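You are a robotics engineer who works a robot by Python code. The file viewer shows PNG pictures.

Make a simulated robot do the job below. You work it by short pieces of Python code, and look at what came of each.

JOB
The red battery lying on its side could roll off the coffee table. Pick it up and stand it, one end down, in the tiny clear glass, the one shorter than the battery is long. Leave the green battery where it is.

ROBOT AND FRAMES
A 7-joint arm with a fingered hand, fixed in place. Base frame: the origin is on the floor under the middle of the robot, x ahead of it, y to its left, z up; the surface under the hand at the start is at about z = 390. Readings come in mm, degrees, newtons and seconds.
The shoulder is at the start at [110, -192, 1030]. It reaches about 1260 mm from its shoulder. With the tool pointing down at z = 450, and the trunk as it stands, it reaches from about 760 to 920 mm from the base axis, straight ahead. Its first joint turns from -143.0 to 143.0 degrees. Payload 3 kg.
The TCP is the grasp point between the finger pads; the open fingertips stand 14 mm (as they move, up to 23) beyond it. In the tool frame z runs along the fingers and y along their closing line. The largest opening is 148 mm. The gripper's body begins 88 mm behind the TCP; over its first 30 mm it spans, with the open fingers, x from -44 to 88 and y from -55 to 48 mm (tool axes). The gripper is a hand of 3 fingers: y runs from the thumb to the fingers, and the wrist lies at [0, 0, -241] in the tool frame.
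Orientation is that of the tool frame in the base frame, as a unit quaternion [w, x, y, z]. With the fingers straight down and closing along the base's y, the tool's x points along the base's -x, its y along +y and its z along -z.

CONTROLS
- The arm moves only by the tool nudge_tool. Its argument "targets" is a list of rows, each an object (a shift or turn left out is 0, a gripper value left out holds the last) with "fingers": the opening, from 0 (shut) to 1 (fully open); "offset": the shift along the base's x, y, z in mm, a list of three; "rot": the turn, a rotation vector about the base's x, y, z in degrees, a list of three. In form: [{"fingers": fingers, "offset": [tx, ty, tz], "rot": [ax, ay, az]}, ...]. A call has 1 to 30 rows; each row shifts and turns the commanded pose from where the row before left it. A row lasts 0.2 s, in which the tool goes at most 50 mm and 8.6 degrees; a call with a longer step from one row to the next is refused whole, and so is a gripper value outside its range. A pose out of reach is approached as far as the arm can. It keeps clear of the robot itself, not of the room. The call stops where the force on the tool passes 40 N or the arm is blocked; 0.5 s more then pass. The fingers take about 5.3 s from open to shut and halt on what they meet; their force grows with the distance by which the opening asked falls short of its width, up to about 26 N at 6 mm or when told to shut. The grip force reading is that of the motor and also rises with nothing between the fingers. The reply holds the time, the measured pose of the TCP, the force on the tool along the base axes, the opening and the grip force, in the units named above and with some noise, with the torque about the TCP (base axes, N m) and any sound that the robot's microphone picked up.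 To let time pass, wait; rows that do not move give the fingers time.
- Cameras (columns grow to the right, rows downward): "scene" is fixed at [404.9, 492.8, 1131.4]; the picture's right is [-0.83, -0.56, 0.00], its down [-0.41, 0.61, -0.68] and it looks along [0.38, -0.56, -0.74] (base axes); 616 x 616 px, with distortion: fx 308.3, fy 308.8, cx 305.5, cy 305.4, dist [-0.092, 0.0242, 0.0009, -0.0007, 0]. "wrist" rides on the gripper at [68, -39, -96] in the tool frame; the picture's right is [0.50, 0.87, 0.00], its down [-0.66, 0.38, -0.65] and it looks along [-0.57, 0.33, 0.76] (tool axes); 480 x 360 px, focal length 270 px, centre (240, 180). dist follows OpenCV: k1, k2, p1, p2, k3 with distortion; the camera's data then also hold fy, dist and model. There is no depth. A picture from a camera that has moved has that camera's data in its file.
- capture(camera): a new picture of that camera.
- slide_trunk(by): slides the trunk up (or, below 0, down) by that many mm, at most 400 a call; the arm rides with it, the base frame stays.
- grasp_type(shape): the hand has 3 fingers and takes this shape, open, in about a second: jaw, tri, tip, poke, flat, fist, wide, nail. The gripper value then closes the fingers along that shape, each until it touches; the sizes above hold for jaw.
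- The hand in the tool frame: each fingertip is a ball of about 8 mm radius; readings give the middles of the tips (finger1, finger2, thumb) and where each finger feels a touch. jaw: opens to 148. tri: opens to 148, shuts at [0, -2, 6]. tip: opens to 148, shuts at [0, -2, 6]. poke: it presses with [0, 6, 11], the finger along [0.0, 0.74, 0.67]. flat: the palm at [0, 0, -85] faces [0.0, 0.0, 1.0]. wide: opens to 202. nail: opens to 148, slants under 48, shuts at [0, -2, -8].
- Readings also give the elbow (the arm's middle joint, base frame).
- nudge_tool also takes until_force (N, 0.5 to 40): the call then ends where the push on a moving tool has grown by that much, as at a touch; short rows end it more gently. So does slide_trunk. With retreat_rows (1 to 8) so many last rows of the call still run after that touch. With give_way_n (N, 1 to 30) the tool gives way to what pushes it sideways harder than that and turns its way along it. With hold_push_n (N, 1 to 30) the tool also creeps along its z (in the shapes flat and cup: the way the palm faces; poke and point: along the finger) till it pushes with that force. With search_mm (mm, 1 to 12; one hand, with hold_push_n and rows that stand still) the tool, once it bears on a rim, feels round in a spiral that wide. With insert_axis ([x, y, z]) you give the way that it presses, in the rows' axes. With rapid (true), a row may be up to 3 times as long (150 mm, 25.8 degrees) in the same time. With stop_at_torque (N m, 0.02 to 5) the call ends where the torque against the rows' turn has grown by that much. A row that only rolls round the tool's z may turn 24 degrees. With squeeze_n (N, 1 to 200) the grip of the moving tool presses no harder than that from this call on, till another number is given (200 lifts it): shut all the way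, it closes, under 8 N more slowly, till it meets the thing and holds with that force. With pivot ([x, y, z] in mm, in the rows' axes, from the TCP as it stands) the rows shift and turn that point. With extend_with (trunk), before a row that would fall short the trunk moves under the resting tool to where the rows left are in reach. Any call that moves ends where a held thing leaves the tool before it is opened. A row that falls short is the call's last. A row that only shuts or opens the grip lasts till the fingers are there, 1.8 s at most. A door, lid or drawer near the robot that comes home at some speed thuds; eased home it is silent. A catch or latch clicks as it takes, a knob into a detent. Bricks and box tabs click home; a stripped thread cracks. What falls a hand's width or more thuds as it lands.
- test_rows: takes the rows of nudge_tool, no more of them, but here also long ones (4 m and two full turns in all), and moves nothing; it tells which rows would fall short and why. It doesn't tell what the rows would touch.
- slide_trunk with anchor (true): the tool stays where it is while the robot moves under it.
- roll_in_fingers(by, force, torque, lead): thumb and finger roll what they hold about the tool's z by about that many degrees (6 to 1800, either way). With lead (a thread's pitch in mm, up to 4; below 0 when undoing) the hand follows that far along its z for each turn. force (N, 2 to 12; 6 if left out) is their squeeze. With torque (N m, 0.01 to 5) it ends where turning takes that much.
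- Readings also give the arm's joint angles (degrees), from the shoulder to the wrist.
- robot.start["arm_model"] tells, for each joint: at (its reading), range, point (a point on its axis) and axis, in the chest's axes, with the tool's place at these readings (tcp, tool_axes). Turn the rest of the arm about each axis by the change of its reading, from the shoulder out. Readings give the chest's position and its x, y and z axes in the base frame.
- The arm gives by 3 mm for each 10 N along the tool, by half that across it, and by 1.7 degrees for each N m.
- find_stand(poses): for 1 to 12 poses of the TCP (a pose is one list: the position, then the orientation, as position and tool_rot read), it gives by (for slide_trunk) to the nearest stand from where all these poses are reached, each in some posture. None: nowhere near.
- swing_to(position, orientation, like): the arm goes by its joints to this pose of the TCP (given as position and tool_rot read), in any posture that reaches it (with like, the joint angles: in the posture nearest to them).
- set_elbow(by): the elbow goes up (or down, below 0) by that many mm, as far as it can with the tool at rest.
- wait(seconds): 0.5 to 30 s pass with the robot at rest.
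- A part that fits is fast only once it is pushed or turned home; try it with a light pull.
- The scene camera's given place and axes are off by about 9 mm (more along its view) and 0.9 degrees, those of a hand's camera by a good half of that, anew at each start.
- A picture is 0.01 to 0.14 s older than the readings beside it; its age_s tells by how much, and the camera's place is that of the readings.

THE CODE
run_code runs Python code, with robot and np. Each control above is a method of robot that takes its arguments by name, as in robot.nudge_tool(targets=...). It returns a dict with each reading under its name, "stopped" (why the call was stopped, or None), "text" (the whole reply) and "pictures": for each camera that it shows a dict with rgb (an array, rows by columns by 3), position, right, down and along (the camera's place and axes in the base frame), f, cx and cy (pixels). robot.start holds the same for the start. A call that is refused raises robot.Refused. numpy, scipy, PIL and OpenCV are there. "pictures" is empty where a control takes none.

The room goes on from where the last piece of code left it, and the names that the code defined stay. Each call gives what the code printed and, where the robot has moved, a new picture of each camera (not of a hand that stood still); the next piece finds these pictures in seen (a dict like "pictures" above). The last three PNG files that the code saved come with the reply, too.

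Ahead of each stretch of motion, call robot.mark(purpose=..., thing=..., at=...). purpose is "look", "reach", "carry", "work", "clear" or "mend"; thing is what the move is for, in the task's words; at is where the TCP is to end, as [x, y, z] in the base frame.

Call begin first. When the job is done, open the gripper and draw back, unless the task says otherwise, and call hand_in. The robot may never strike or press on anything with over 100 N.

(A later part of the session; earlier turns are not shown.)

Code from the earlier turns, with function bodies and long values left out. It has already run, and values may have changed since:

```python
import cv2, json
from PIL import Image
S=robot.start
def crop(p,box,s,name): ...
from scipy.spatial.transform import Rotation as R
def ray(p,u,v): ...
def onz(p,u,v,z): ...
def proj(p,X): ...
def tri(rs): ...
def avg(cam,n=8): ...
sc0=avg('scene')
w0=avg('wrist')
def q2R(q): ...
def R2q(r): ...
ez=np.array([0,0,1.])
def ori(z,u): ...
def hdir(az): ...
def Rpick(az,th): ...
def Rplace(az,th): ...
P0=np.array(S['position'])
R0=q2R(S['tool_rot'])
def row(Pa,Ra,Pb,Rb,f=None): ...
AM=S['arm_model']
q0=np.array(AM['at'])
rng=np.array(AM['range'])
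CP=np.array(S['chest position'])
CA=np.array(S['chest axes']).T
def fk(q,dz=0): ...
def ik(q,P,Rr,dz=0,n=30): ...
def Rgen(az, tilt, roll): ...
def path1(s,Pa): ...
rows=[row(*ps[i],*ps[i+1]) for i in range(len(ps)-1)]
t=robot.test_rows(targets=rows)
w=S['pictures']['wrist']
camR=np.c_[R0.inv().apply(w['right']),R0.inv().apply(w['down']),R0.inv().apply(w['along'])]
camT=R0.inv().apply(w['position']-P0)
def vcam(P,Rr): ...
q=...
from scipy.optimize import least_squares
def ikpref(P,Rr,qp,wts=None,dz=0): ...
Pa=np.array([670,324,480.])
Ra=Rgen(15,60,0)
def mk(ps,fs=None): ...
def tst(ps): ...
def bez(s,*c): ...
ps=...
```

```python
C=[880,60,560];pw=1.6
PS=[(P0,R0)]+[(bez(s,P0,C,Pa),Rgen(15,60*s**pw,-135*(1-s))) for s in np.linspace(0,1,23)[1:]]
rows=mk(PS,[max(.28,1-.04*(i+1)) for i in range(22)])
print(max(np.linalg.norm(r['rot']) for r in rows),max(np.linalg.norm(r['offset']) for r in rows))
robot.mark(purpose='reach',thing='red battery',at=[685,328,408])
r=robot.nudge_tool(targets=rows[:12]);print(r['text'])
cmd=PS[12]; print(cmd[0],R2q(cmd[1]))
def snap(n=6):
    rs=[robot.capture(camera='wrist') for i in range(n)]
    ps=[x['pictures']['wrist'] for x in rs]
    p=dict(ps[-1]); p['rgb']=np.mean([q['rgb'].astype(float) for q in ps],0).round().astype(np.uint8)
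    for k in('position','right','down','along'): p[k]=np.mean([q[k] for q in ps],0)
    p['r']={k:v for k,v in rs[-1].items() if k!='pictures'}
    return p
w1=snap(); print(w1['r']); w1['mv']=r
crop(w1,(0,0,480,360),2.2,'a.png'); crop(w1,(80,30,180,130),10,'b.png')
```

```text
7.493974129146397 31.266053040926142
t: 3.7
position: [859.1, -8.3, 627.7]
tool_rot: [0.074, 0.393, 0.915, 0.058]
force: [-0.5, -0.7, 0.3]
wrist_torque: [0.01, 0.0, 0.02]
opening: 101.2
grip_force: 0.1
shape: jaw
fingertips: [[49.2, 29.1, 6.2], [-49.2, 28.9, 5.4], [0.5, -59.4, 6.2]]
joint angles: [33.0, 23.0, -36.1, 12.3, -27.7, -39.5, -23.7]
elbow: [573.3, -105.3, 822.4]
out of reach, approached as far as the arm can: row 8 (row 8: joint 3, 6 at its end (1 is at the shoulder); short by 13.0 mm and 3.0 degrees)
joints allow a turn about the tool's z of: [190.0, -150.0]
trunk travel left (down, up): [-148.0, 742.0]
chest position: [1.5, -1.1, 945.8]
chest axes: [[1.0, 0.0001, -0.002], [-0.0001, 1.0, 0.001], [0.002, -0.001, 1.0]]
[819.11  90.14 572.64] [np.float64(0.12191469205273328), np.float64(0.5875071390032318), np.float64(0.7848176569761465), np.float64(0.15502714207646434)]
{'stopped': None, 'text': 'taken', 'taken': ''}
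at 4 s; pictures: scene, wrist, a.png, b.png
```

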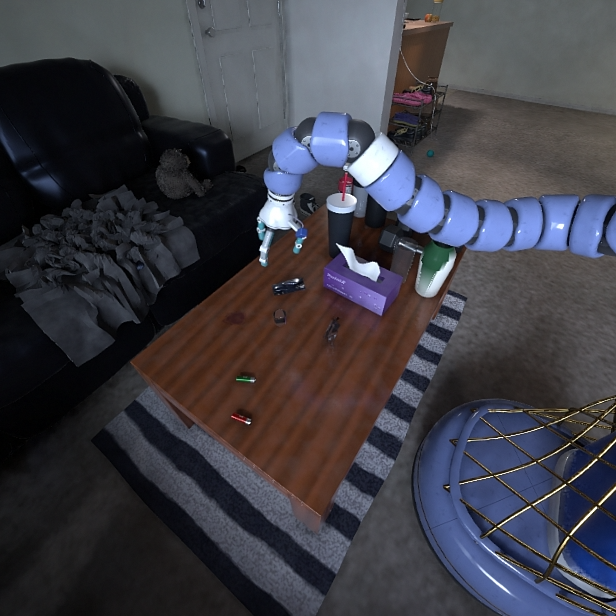

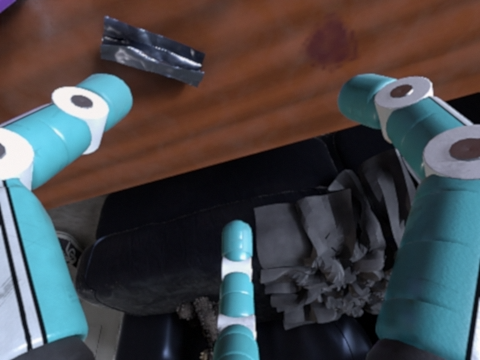

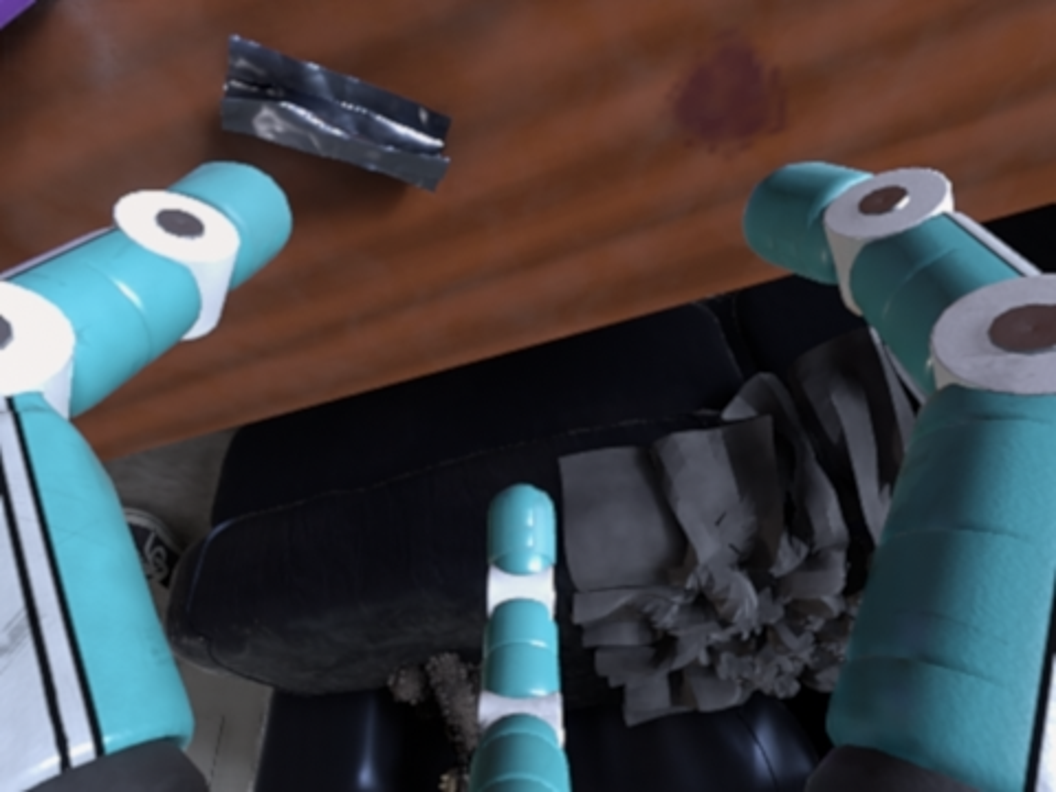

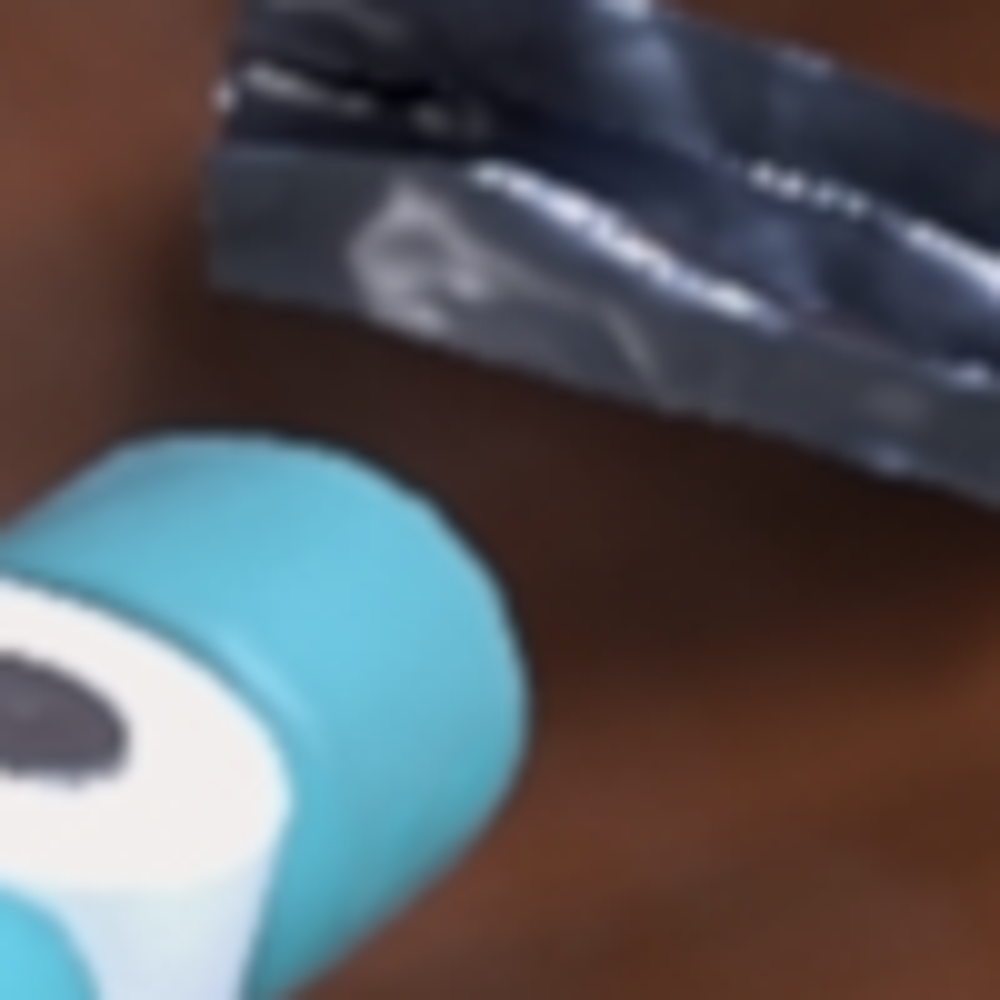

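```python
qn=np.array(r['joint angles']); p,rr,_=fk(qn); print(p,r['position'],(rr*q2R(r['tool_rot']).inv()).magnitude()*57.3)
for i in (12,13,14,16):
  for qp in ([-25,32,0,-13,0,-5,0],[-10,32,-10,-13,0,-8,0]):
    qa,e=ikpref(*PS[i],np.array(qp,float)); print(i,PS[i][0],qa.round(),round(e,1))
    print('    ',[fk(qn+(qa-qn)*s)[0].round().tolist() for s in (.25,.5,.75)])
```

```text
[881.57 -15.67 607.87] [859.1, -8.3, 627.7] 0.288546527934331
12 [819.11  90.14 572.64] [-21.  36.  -0. -13.  -4. -11.   7.] 0.0
     [[926.0, 10.0, 538.0], [935.0, 22.0, 516.0], [901.0, 44.0, 533.0]]
12 [819.11  90.14 572.64] [ -9.  36. -10. -13.   1. -11.  13.] 0.0
     [[912.0, 26.0, 547.0], [912.0, 47.0, 519.0], [881.0, 64.0, 530.0]]
13 [807.96 112.97 561.59] [-24.  35.  -0. -13.  -9.  -9.  20.] 0.0
     [[928.0, 18.0, 535.0], [936.0, 37.0, 508.0], [898.0, 65.0, 523.0]]
13 [807.96 112.97 561.59] [-13.  35. -10. -13.  -5.  -9.  27.] 0.0
     [[914.0, 34.0, 543.0], [912.0, 63.0, 511.0], [877.0, 85.0, 520.0]]
14 [795.98 135.93 550.93] [-29.  35.   1. -14. -19.  -7.  40.] 0.0
     [[933.0, 21.0, 531.0], [943.0, 46.0, 504.0], [900.0, 81.0, 517.0]]
14 [795.98 135.93 550.93] [-17.  35. -11. -14. -19.  -7.  52.] 0.0
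     [[918.0, 38.0, 540.0], [919.0, 73.0, 507.0], [880.0, 102.0, 513.0]]
16 [769.5  182.21 530.81] [-25.  33.   2. -17.  40.   2. -14.] 0.0
     [[897.0, 89.0, 498.0], [863.0, 158.0, 449.0], [826.0, 195.0, 471.0]]
16 [769.5  182.21 530.81] [-17.  33.  -4. -17.  47.   2. -14.] 0.0
     [[883.0, 105.0, 504.0], [837.0, 182.0, 456.0], [805.0, 214.0, 474.0]]
at 4 s; pictures: none, as the robot has not moved
```

```python
for P,tl,ro in (([815,100,555],25,-20),([815,100,555],25,0),([810,120,545],28,-10),([800,130,540],30,0),([810,110,540],28,0)):
    P=np.array(P,float);Rr=Rgen(15,tl,ro)
    qa,e=ikpref(P,Rr,np.array([-15,34,-10,-13,0,-6,50.]))
    print(P,qa.round(),round(e),proj(vcam(P,Rr),[818,30,410]).round(),proj(vcam(P,Rr),[648,0,400]).round(),vcam(P,Rr)['position'].round())
    print('    ',[fk(qn+(qa-qn)*s)[0].round().tolist() for s in (.25,.5,.75)])
```

```text
[815. 100. 555.] [-11.  35. -10. -13.  -4. -10.  59.] 0 [177. 157.] [-22. 213.] [769. 167. 646.]
     [[914.0, 30.0, 542.0], [913.0, 55.0, 509.0], [880.0, 74.0, 515.0]]
[815. 100. 555.] [-11.  35. -10. -13.  -4. -10.  79.] 0 [210. 170.] [ 66. 260.] [794. 164. 657.]
     [[914.0, 30.0, 542.0], [913.0, 55.0, 509.0], [880.0, 74.0, 515.0]]
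[810. 120. 545.] [-14.  35. -10. -13. -12.  -8.  80.] 0 [199. 188.] [ 29. 271.] [772. 185. 641.]
     [[918.0, 35.0, 539.0], [919.0, 66.0, 504.0], [883.0, 90.0, 508.0]]
[800. 130. 540.] [-24.  34.  -6. -15. -31.  -5. 109.] 0 [228. 200.] [ 85. 300.] [770. 192. 641.]
     [[931.0, 22.0, 533.0], [942.0, 49.0, 503.0], [902.0, 82.0, 509.0]]
[810. 110. 540.] [-14.  34. -10. -14. -13.  -7.  90.] 0 [217. 186.] [ 67. 286.] [784. 173. 642.]
     [[918.0, 32.0, 538.0], [919.0, 60.0, 501.0], [884.0, 82.0, 503.0]]
at 4 s; pictures: none, as the robot has not moved
```

```python
Pb=np.array([815,100,555.]);Rb=Rgen(15,25,-5)
r=robot.swing_to(position=list(Pb),orientation=[float(x) for x in R2q(Rb)],like=[-15,35,-6,-13,-4,-10,72]);print(r['text'])
w2=snap(); w2['mv']=r
crop(w2,(0,0,480,360),2.2,'a.png'); crop(w2,(160,125,240,205),12,'b.png')
```

```text
t: 7.7
position: [814.7, 100.2, 555.2]
tool_rot: [0.037, 0.885, 0.413, 0.212]
force: [-1.0, 0.3, 0.0]
wrist_torque: [0.05, 0.02, -0.04]
opening: 101.2
grip_force: 0.0
shape: jaw
fingertips: [[49.2, 29.1, 6.2], [-49.2, 28.9, 5.4], [0.5, -59.4, 6.2]]
joint angles: [-9.3, 14.4, -22.2, 24.6, -44.2, -38.2, 44.3]
elbow: [471.1, 58.6, 684.3]
trunk travel left (down, up): [-148.0, 742.0]
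chest position: [0.6, -0.3, 943.6]
chest axes: [[1.0, -0.0001, -0.0017], [0.0001, 1.0, 0.0004], [0.0017, -0.0004, 1.0]]
at 8 s; pictures: scene, wrist, a.png, b.png
```

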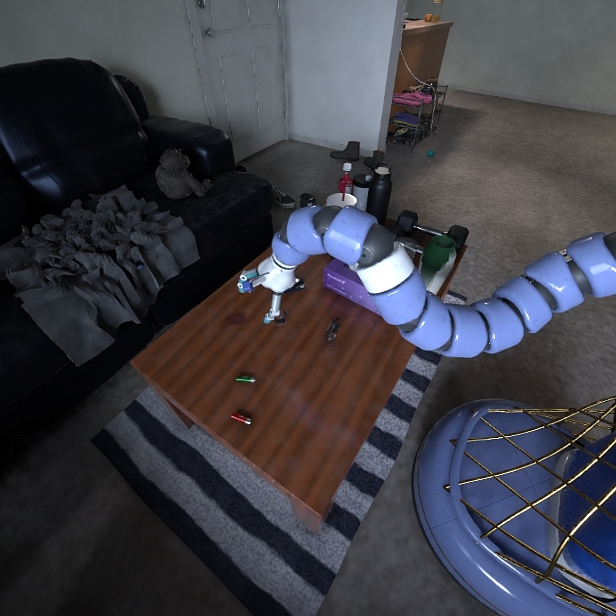

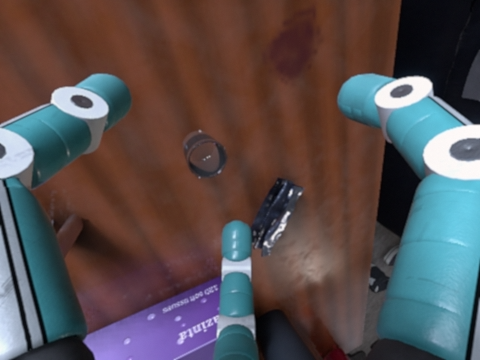

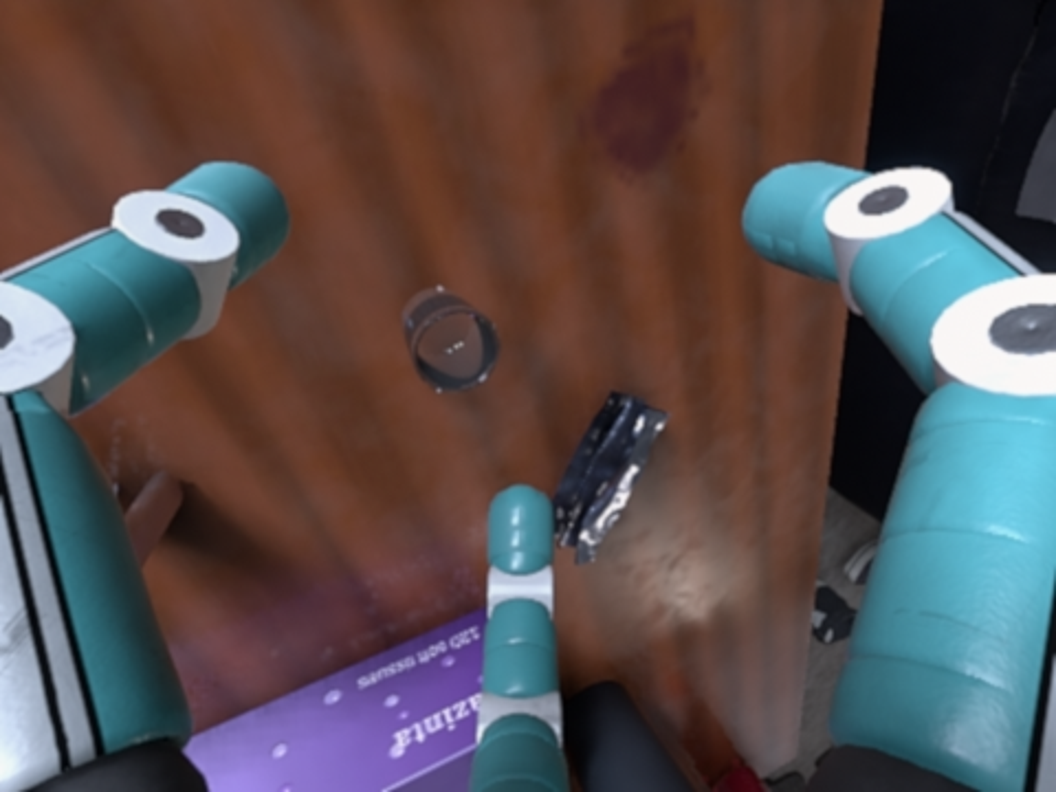

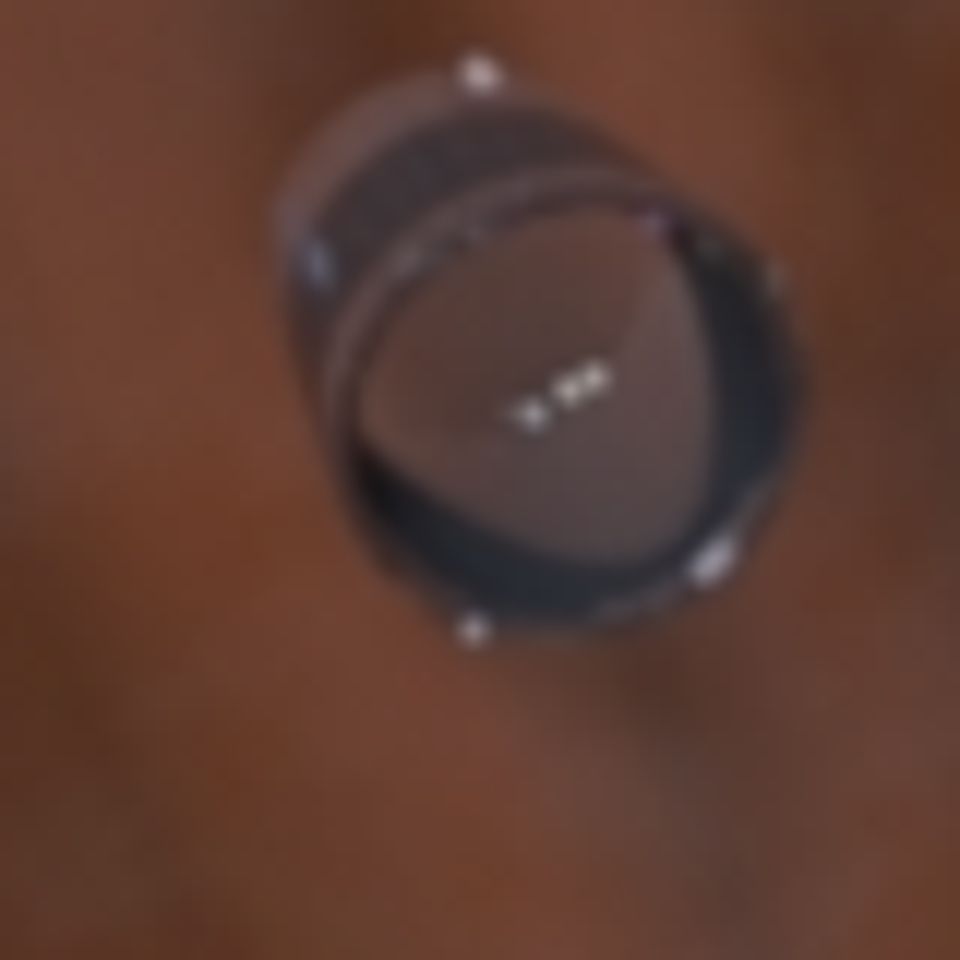

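```python
def fk2c(q,L):
    r0,d,L2,L23,L3,L34,L4,L45,L56,L6,L67,L7=L
    p=np.array(AM['point'][0]);M=R.from_rotvec([0,0,-q[0]],degrees=True).as_matrix()
    G=[[p.copy()]]; p=p+M@[r0,0,-d]
    def hinge(n,ax,a,Li,Lo):
        nonlocal p,M
        g=[]
        for i in range(n):
            g.append(p.copy());M=M@R.from_rotvec(np.array(ax)*a,degrees=True).as_matrix();p=p+M@[0,0,-(Li if i<n-1 else Lo)]
        G.append(g)
    hinge(3,[0,-1,0],q[1],L2,L23);hinge(2,[-1,0,0],q[2],L3,L34);hinge(4,[0,-1,0],q[3],L4,L45)
    hinge(1,[0,0,-1],q[4],0,L56);hinge(3,[0,-1,0],q[5],L6,L67);hinge(1,[0,0,-1],q[6],0,L7)
    return p,M,G
Li=np.array([70,120,70,70,70,70,70,10,100,70,20,180.])
p,M,G=fk2c(q0,Li);print(p,M); MT=M.T@np.array(AM['tool_axes']).T; print(MT)
DATA=[S,w1['mv'],w2['mv']]
def res(L):
    p,M,G=fk2c(q0,L);e=[p-AM['tcp']]
    for i in (1,2,3,5): e.append(np.mean(G[i],0)-AM['point'][i])
    for D in DATA:
        p,M,G=fk2c(np.array(D['joint angles']),L); e.append(np.array(D['chest axes']).T@p+D['chest position']-D['position'])
    return np.r_[np.concatenate(e),.01*(L-Li)]
s=least_squares(res,Li);print(s.x,s.fun.round(1))
for D in DATA:
    p,M,G=fk2c(np.array(D['joint angles']),s.x);print(D['elbow'],[(np.array(g)+D['chest position']).round().tolist() for g in G])
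```

```text
[ 830.9  -220.13 -214.74] [[ 0. -1. -0.]
 [ 1.  0.  0.]
 [-0. -0.  1.]]
[[ 0.  1. -0.]
 [ 1. -0. -0.]
 [-0. -0. -1.]]
[141.9  176.51  -9.15  86.47  64.12 299.85  -9.54  56.17 146.19  83.88
  28.56 188.56] [ 17.2  -4.8   3.8  11.8  -8.5   6.4 -34.    0.9   1.2 -22.4 -17.9 -36.2
 -42.5 -23.5  28.8  16.4  -4.1   5.9  19.7  -0.4  11.5 -12.2  26.6 -21.5
   0.7   0.6  -0.8   0.2  -0.1   2.3  -0.8   0.5   0.5   0.1   0.1   0.1]
[639.0, -247.8, 985.0] [[[109.0, -192.0, 1032.0]], [[224.0, -275.0, 855.0], [220.0, -272.0, 863.0], [213.0, -267.0, 866.0]], [[281.0, -316.0, 888.0], [342.0, -329.0, 903.0]], [[630.0, -263.0, 955.0], [621.0, -265.0, 953.0], [612.0, -268.0, 950.0], [604.0, -270.0, 946.0]], [[651.0, -256.0, 973.0]], [[774.0, -218.0, 1042.0], [853.0, -195.0, 1026.0], [904.0, -179.0, 962.0]], [[904.0, -179.0, 933.0]]]
[573.3, -105.3, 822.4] [[[109.0, -192.0, 1031.0]], [[228.0, -269.0, 855.0], [225.0, -267.0, 863.0], [220.0, -263.0, 870.0]], [[287.0, -307.0, 839.0], [348.0, -302.0, 820.0]], [[576.0, -109.0, 787.0], [568.0, -115.0, 786.0], [560.0, -119.0, 784.0], [553.0, -123.0, 779.0]], [[593.0, -108.0, 815.0]], [[699.0, -68.0, 908.0], [778.0, -40.0, 908.0], [839.0, -19.0, 854.0]], [[845.0, -18.0, 826.0]]]
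[471.1, 58.6, 684.3] [[[108.0, -191.0, 1029.0]], [[248.0, -168.0, 853.0], [246.0, -168.0, 862.0], [242.0, -169.0, 870.0]], [[300.0, -159.0, 807.0], [336.0, -129.0, 763.0]], [[447.0, 102.0, 607.0], [441.0, 95.0, 609.0], [434.0, 89.0, 607.0], [426.0, 86.0, 602.0]], [[463.0, 86.0, 645.0]], [[559.0, 87.0, 755.0], [641.0, 93.0, 770.0], [715.0, 103.0, 732.0]], [[727.0, 106.0, 706.0]]]
at 8 s; pictures: none, as the robot has not moved
```

```python
def res(L):
    p,M,G=fk2c(q0,L);e=[p-AM['tcp']]
    for i in (1,2,3,4,5,6): e.append(G[i][-1]-AM['point'][i])
    for D in DATA:
        p,M,G=fk2c(np.array(D['joint angles']),L); A=np.array(D['chest axes']).T
        e.append(A@p+D['chest position']-D['position']); e.append(A@G[3][-1]+D['chest position']-D['elbow'])
    return np.r_[np.concatenate(e),.01*(L-Li)]
s=least_squares(res,Li);print(s.x,s.fun.round(1));LL=s.x
MT=MT.round()
def fk(q,dz=0):
    p,M,G=fk2c(q,LL);c=np.array([0,0,944.+dz])
    return p+c,R.from_matrix(M@MT),np.array([g[-1]+c for g in G])
def links(q,dz=0): return np.concatenate(fk2c(q,LL)[2])+[0,0,944.+dz]
qn=np.array(r['joint angles']);print(links(qn).round().tolist())
rs=np.random.RandomState(0)
for name,P,Rr in (('pre',Pa,Ra),('pick',np.array([685,328,408.]),Ra),('place0',np.array([815,28,440.]),Rplace(0,30)),('place20',np.array([815,28,440.]),Rplace(20,30))):
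    for qp in ([-40,25,0,-12,45,10,40],[-75,28,24,-11,22,7,49],[-40,0,0,20,0,-10,40],[-10,5,-22,22,-44,-25,44],[-70,5,22,15,44,-20,0]):
        qa,e=ikpref(P,Rr,np.array(qp,float)); l=links(qa)[:-3]; print(name,qa.round(),round(e),l[l[:,2].argmin()].round())
```

```text
[ -1.29  84.78  79.85  81.61  79.69  75.45  80.69  79.82  68.93  79.21
  60.01 182.59] [ 0.3 -0.  -1.9 -1.1  0.8 -0.5  0.7 -0.4 -0.3  0.1 -0.7 -0.5  0.4 -0.6
 -0.5  0.8 -0.4  0.   0.6 -0.3  0.  -0.5  0.7  0.2 -0.1 -1.7 -0.  -1.3
  1.2  2.4 -0.   0.1  2.3 -0.4  0.3 -1.  -0.3 -0.4 -0.1 -0.7 -0.4  0.1
  0.1  0.1  0.1  0.1  0.7 -0.3  0.1  0.4  0. ]
[[108.0, -190.0, 1030.0], [106.0, -191.0, 945.0], [126.0, -187.0, 867.0], [164.0, -181.0, 798.0], [219.0, -172.0, 738.0], [264.0, -134.0, 684.0], [292.0, -76.0, 645.0], [343.0, -16.0, 630.0], [407.0, 32.0, 644.0], [471.0, 58.0, 685.0], [523.0, 59.0, 746.0], [568.0, 59.0, 797.0], [646.0, 65.0, 812.0], [716.0, 75.0, 776.0], [740.0, 81.0, 722.0]]
pre [-21.  37. -36. -17. 116.  16.  16.] 76 [392. 305. 688.]
pre [-99.  36.  36. -17.  41.  15.  18.] 76 [388. 305. 682.]
pre [-59.   6.   1.  27. -35. -26.  95.] 0 [242.   9. 486.]
pre [-41.   6. -21.  25. -63. -20.  79.] 0 [162.  72. 530.]
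pre [-76.   5.  27.  26.   2. -29. 123.] 0 [341. -64. 549.]
pick [-16.  34. -36. -17.  97.  16.  27.] 40 [404. 265. 629.]
pick [-99.  33.  36. -17.  30.  14.  34.] 37 [393. 269. 625.]
pick [-58.   6.   2.  24. -36. -23. 102.] 0 [243.  -2. 473.]
pick [-35.   6. -20.  22. -65. -17.  88.] 0 [228. 119. 509.]
pick [-83.   4.  27.  22.  -1. -25. 128.] 0 [365.  12. 531.]
place0 [-67.  37.  36. -12. -46. -10. -90.] 70 [668.  58. 758.]
place0 [-67.  37.  36. -12. -46. -10. -90.] 70 [668.  58. 758.]
place0 [ -23.   10.    1.   27.  -10.  -36. -103.] 0 [387. -80. 530.]
place0 [  -7.    9.  -22.   25.  -48.  -32. -121.] 0 [350.  11. 574.]
place0 [-41.   9.  27.  25.  35. -34. -79.] 0 [ 420. -182.  588.]
place20 [-61.  37.  36. -12. 164.  10.  39.] 78 [692.  -5. 758.]
place20 [-61.  37.  36. -12. 164.  10.  39.] 78 [692.  -5. 758.]
place20 [ -17.    9.    1.   28.    3.  -36. -122.] 0 [ 392. -111.  526.]
place20 [  -1.    9.  -23.   26.  -38.  -33. -145.] 0 [358.  -9. 574.]
place20 [ -34.    9.   26.   25.   45.  -32. -100.] 0 [ 417. -213.  584.]
at 8 s; pictures: none, as the robot has not moved
```

```python
def circ(c,rad,n=60,ax=ez):
    ax=np.array(ax,float);e1=np.cross(ax,[1,.1,.2]);e1/=np.linalg.norm(e1);e2=np.cross(ax,e1)
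    return [np.array(c)+rad*(np.cos(t)*e1+np.sin(t)*e2) for t in np.linspace(0,2*np.pi,n)]
def over(p,box,s,name,curves,gam=1):
    im=Image.fromarray(p['rgb']).crop(box); im=np.array(im.resize((int(im.width*s),int(im.height*s)),Image.BICUBIC))
    im=(255*(im/255.)**gam).astype(np.uint8)
    cols=[(0,255,0),(255,255,0),(0,200,255),(255,0,255)]
    for k,c in enumerate(curves):
        for X in c:
            u=(proj(p,X)+.5-box[:2])*s; cv2.circle(im,(int(u[0]),int(u[1])),2,cols[k%4],-1)
    Image.fromarray(im).save(name)
print('stain',tri([ray(w1,331.5,44),ray(w0,350.5,134.5),ray(w2,291,51)]))
print('rim',tri([ray(w2,206.6,158),ray(sc0,279.2,314)]),tri([ray(w2,206.6,158),ray(w0,391,60)]))
for z in(415,420,425,430):print(onz(w2,206.6,158,z))
print(onz(w2,200.5,149.5,390))
g=onz(w2,206.6,158,424)
cs=[circ(g,20.5),circ([g[0],g[1],390],19.5)]
over(w2,(160,125,240,205),12,'a.png',cs,.7);over(w0,(360,35,420,90),16,'b.png',cs,.7);over(sc0,(260,297,300,337),24,'c.png',cs,.7)
Pa=np.array([672,325,470.])
PS2=[(Pb,Rb)]+[(bez(s,Pb,[750,230,505],Pa),Rgen(15,25+35*s,-5*(1-s))) for s in np.linspace(0,1,13)[1:]]
print(tst(PS2+[(np.array([685,328,408.]),Ra)]))
q=qn.copy()
for P,Rr in PS2+[(np.array([685,328,408.]),Ra)]:
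    q,e=ikpref(P,Rr,q,wts=np.ones(7));l=links(q)[:-3];print(q.round(),round(e),l[l[:,2].argmin()].round())
print(links(q).round().tolist())
print('vase',onz(sc0,427,288,390),'tall glass',onz(sc0,396,278,390),'box',onz(sc0,324,286,390),onz(sc0,381,316,390))
```

```text
stain (array([950.03, 107.55, 381.83]), [0.441227338314767, 0.38505003589688586, 0.11035890284043097])
rim (array([822.19,  32.33, 416.04]), [8.002875372093492, 8.002875372093515]) (array([820.76,  41.6 , 417.66]), [2.831510896504053, 2.8315108965039433])
[824.01  40.48 415.  ]
[823.23  43.1  420.  ]
[822.45  45.71 425.  ]
[821.68  48.33 430.  ]
[824.27  39.65 390.  ]
every row is in reach
[ -9.  14. -22.  25. -44. -38.  44.] 0 [343. -16. 629.]
[-12.  13. -22.  25. -46. -37.  45.] 0 [320.  -5. 619.]
[-15.  12. -23.  26. -48. -35.  46.] 0 [297.   4. 610.]
[-18.  12. -23.  26. -49. -34.  48.] 0 [274.  10. 601.]
[-21.  11. -23.  26. -51. -32.  49.] 0 [252.  15. 594.]
[-23.  10. -24.  27. -52. -30.  51.] 0 [231.  17. 588.]
[-26.   9. -24.  27. -54. -28.  54.] 0 [211.  18. 582.]
[-28.   8. -25.  26. -55. -26.  56.] 0 [238.  84. 576.]
[-30.   8. -25.  26. -57. -25.  60.] 0 [218.  84. 568.]
[-32.   7. -25.  26. -59. -23.  63.] 0 [199.  83. 561.]
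[-34.   7. -25.  25. -61. -21.  68.] 0 [183.  81. 554.]
[-35.   6. -24.  25. -64. -20.  73.] 0 [169.  78. 546.]
[-37.   6. -24.  24. -67. -18.  79.] 0 [157.  75. 537.]
[-34.   6. -21.  22. -66. -16.  87.] 0 [226. 121. 513.]
[[108.0, -190.0, 1030.0], [107.0, -191.0, 945.0], [113.0, -187.0, 865.0], [126.0, -178.0, 787.0], [146.0, -165.0, 709.0], [148.0, -129.0, 638.0], [133.0, -77.0, 585.0], [142.0, -10.0, 541.0], [174.0, 59.0, 516.0], [226.0, 121.0, 513.0], [288.0, 166.0, 533.0], [342.0, 205.0, 551.0], [412.0, 244.0, 550.0], [482.0, 274.0, 529.0], [532.0, 287.0, 499.0]]
vase [ 483.14 -379.86  390.  ] tall glass [ 594.74 -365.54  390.  ] box [ 786.98 -183.58  390.  ] [ 563.92 -169.27  390.  ]
at 8 s; pictures: scene, wrist, a.png, b.png, c.png
```

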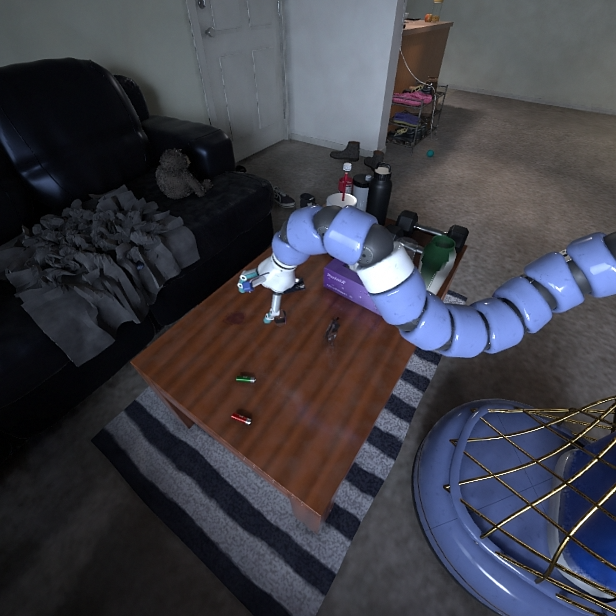

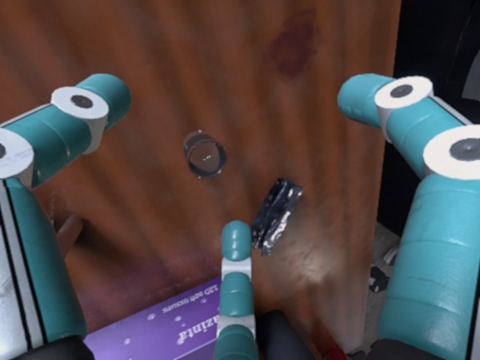

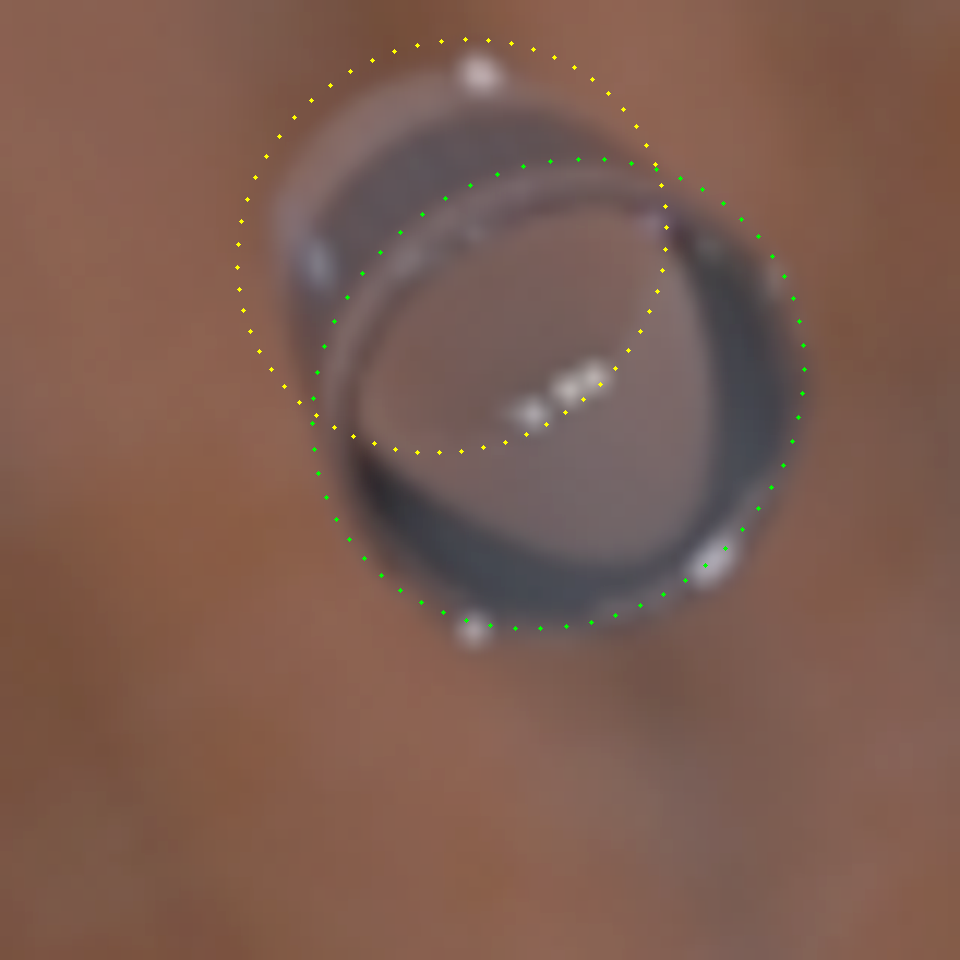

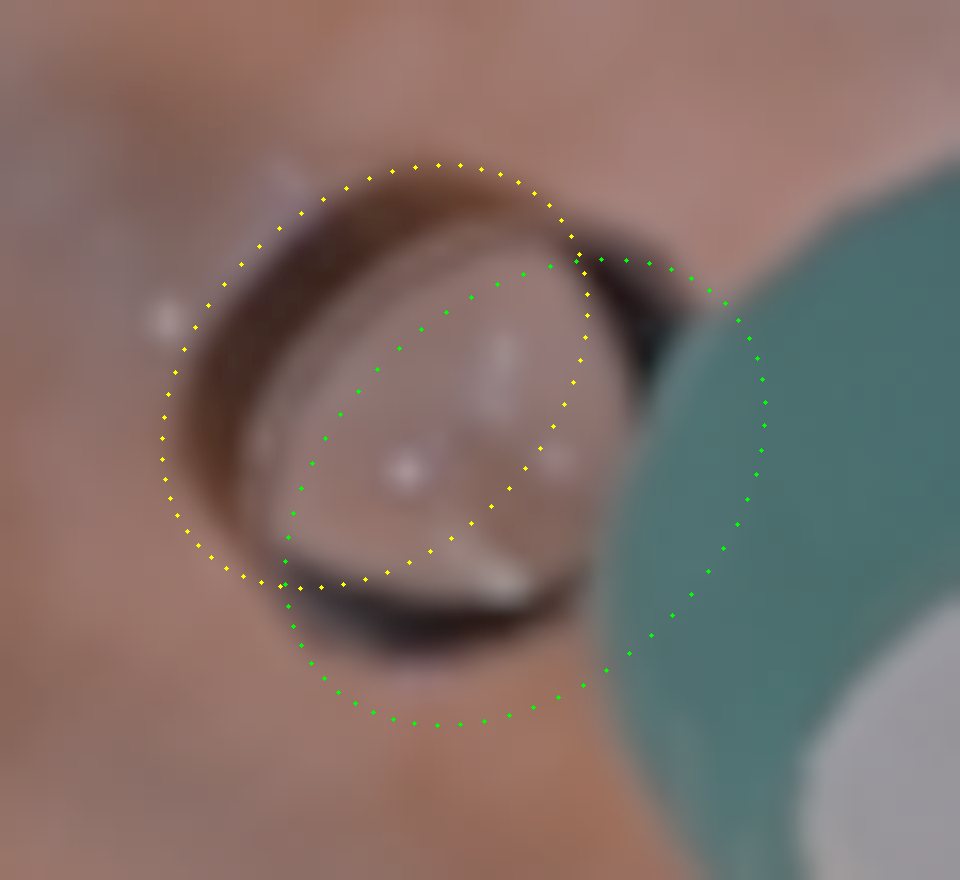

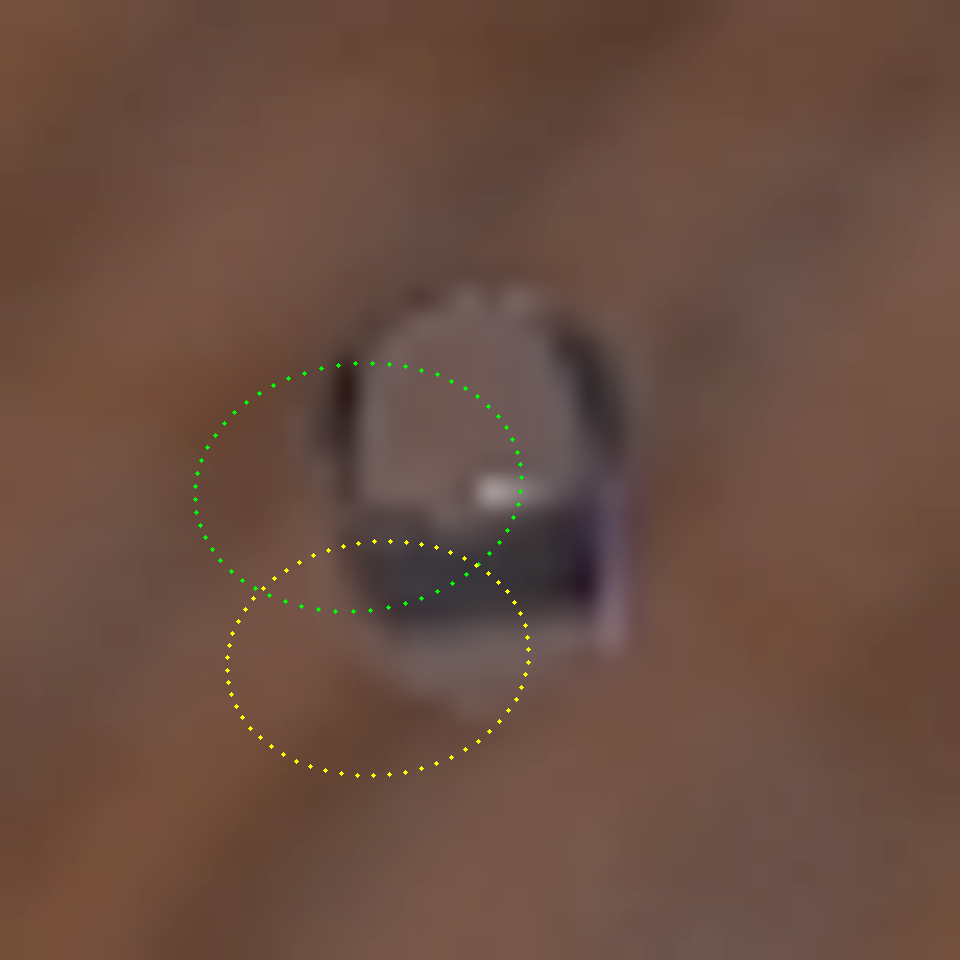

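```python
Pa=np.array([672,333,465.])
PS2=[(Pb,Rb)]+[(bez(s,Pb,[750,230,505],Pa),Rgen(15,25+35*s,-5*(1-s))) for s in np.linspace(0,1,13)[1:]]
rows=mk(PS2,[max(.25,.68-.04*(i+1)) for i in range(12)])
r=robot.nudge_tool(targets=rows);print(r['text']);cmd=PS2[-1]
w3=snap(); w3['mv']=r; sc3=avg('scene',6)
crop(w3,(0,0,480,360),2.2,'a.png'); crop(sc3,(200,340,380,480),6,'b.png')
```

```text
t: 11.4
position: [672.9, 333.5, 465.1]
tool_rot: [0.065, 0.8, 0.333, 0.495]
force: [-0.1, 0.0, -0.2]
wrist_torque: [0.01, -0.02, -0.01]
opening: 37.0
grip_force: 0.1
shape: jaw
fingertips: [[21.9, 13.7, 5.6], [-23.0, 12.6, 6.2], [0.3, -25.7, 6.3]]
joint angles: [-32.7, 5.7, -27.0, 22.9, -72.6, -16.8, 80.1]
elbow: [208.9, 141.3, 557.3]
joints allow a turn about the tool's z of: [90.0, -300.0]
trunk travel left (down, up): [-148.0, 742.0]
chest position: [1.3, 0.3, 945.7]
chest axes: [[1.0, 0.0, -0.0008], [0.0, 1.0, 0.0], [0.0008, 0.0, 1.0]]
at 11 s; pictures: scene, wrist, a.png, b.png
```

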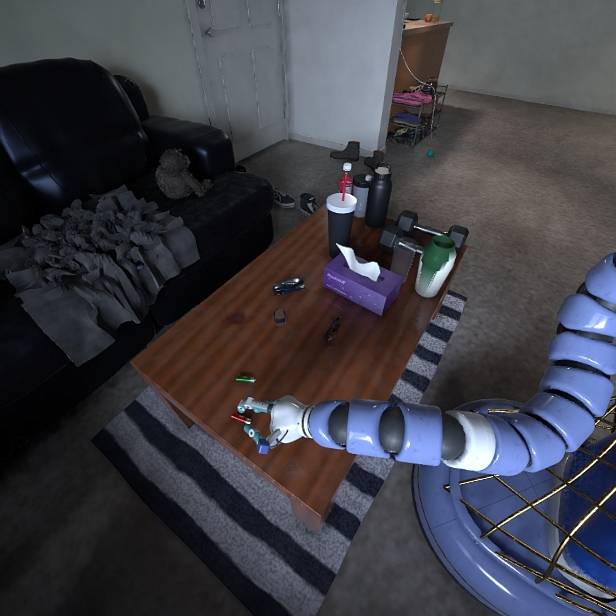

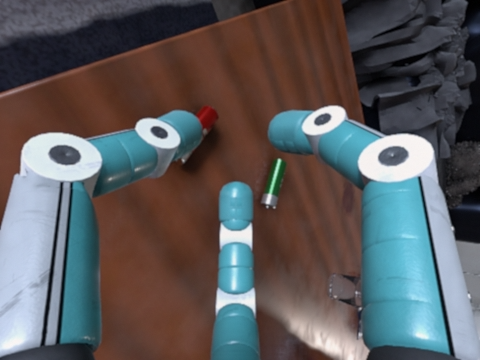

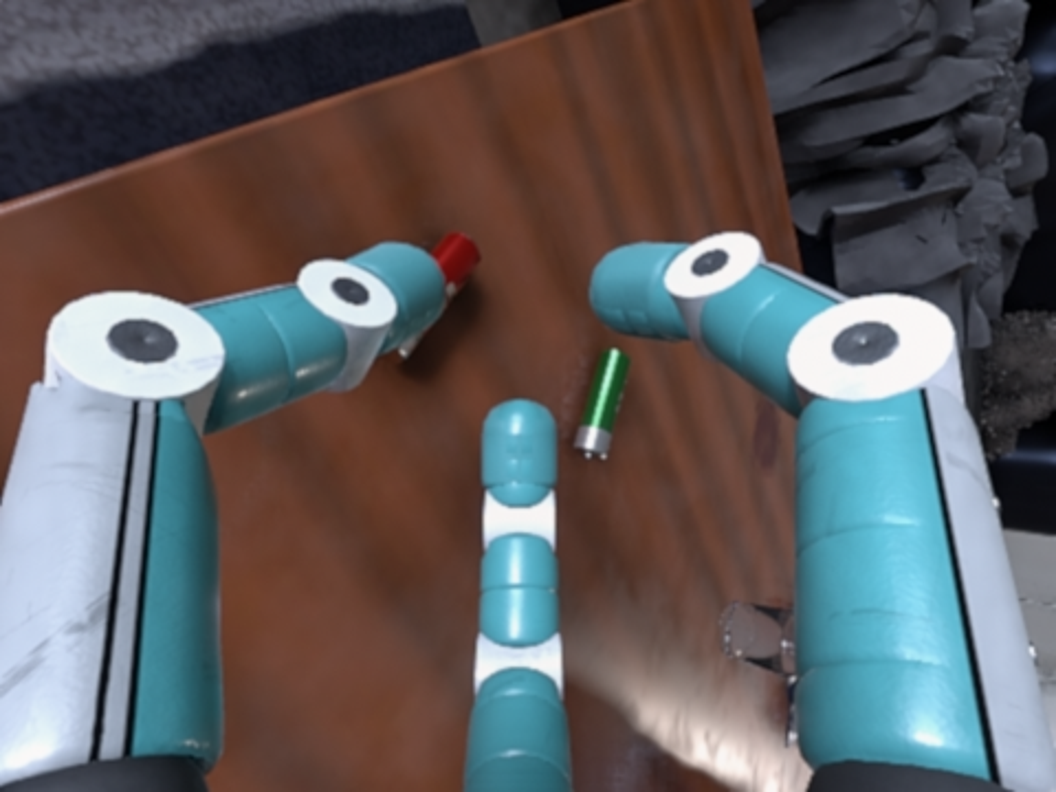

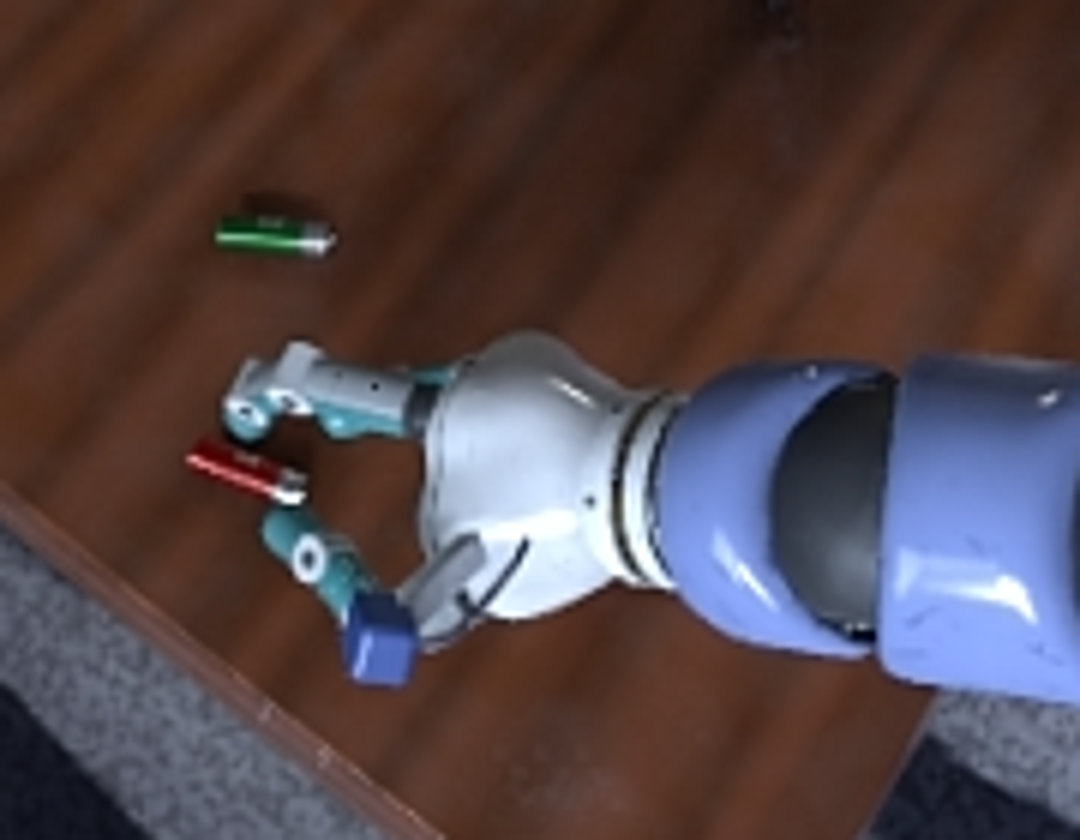

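```python
w0['mv']=S
def pose(r): return np.array(r['position']),q2R(r['tool_rot'])
for w in (w0,w1,w2,w3):
    P,Rr=pose(w['mv']);print(Rr.inv().apply(w['position']-P),Rr.inv().apply(w['along']).round(4).tolist())
def tcam(w):
    P,Rr=pose(w['mv']);Ri=Rr.inv()
    return dict(rgb=w['rgb'],position=Ri.apply(w['position']-P),right=Ri.apply(w['right']),down=Ri.apply(w['down']),along=Ri.apply(w['along']),f=w['f'],cx=w['cx'],cy=w['cy'])
def ball(p,c,rad):
    d=np.array(c)-p['position'];return circ(c,rad,40,d/np.linalg.norm(d))
t3=tcam(w3)
over(t3,(120,90,360,250),4.5,'a.png',[ball(t3,c,8) for c in w3['mv']['fingertips']])
t2=tcam(w2)
over(t2,(40,50,440,280),2.7,'b.png',[ball(t2,c,8) for c in w2['mv']['fingertips']])
P,Rr=pose(w3['mv'])
over(sc3,(220,385,290,455),15,'c.png',[ball(sc3,P+Rr.apply(c),8) for c in w3['mv']['fingertips']],.7)
for uv in ((158.5,132),(64,155)):
    o,d=ray(t3,*uv);print('thumb hub',o+d*(10-o[0])/d[0])
print(onz(w3,210,111,397),onz(w3,280,161,397),onz(w3,269,205,397))
```

```text
[ 67.9  -38.41 -94.28] [-0.5656, 0.326, 0.7576]
[ 67.89 -39.04 -97.22] [-0.5681, 0.3268, 0.7554]
[ 68.52 -39.55 -95.88] [-0.5657, 0.3276, 0.7567]
[ 67.25 -38.93 -97.17] [-0.5658, 0.3249, 0.7578]
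thumb hub [ 10.   -39.27 -13.85]
thumb hub [ 10.   -57.82 -40.83]
[734.49 348.64 397.  ] [795.07 269.24 397.  ] [755.39 244.07 397.  ]
at 11 s; pictures: a.png, b.png, c.png
```

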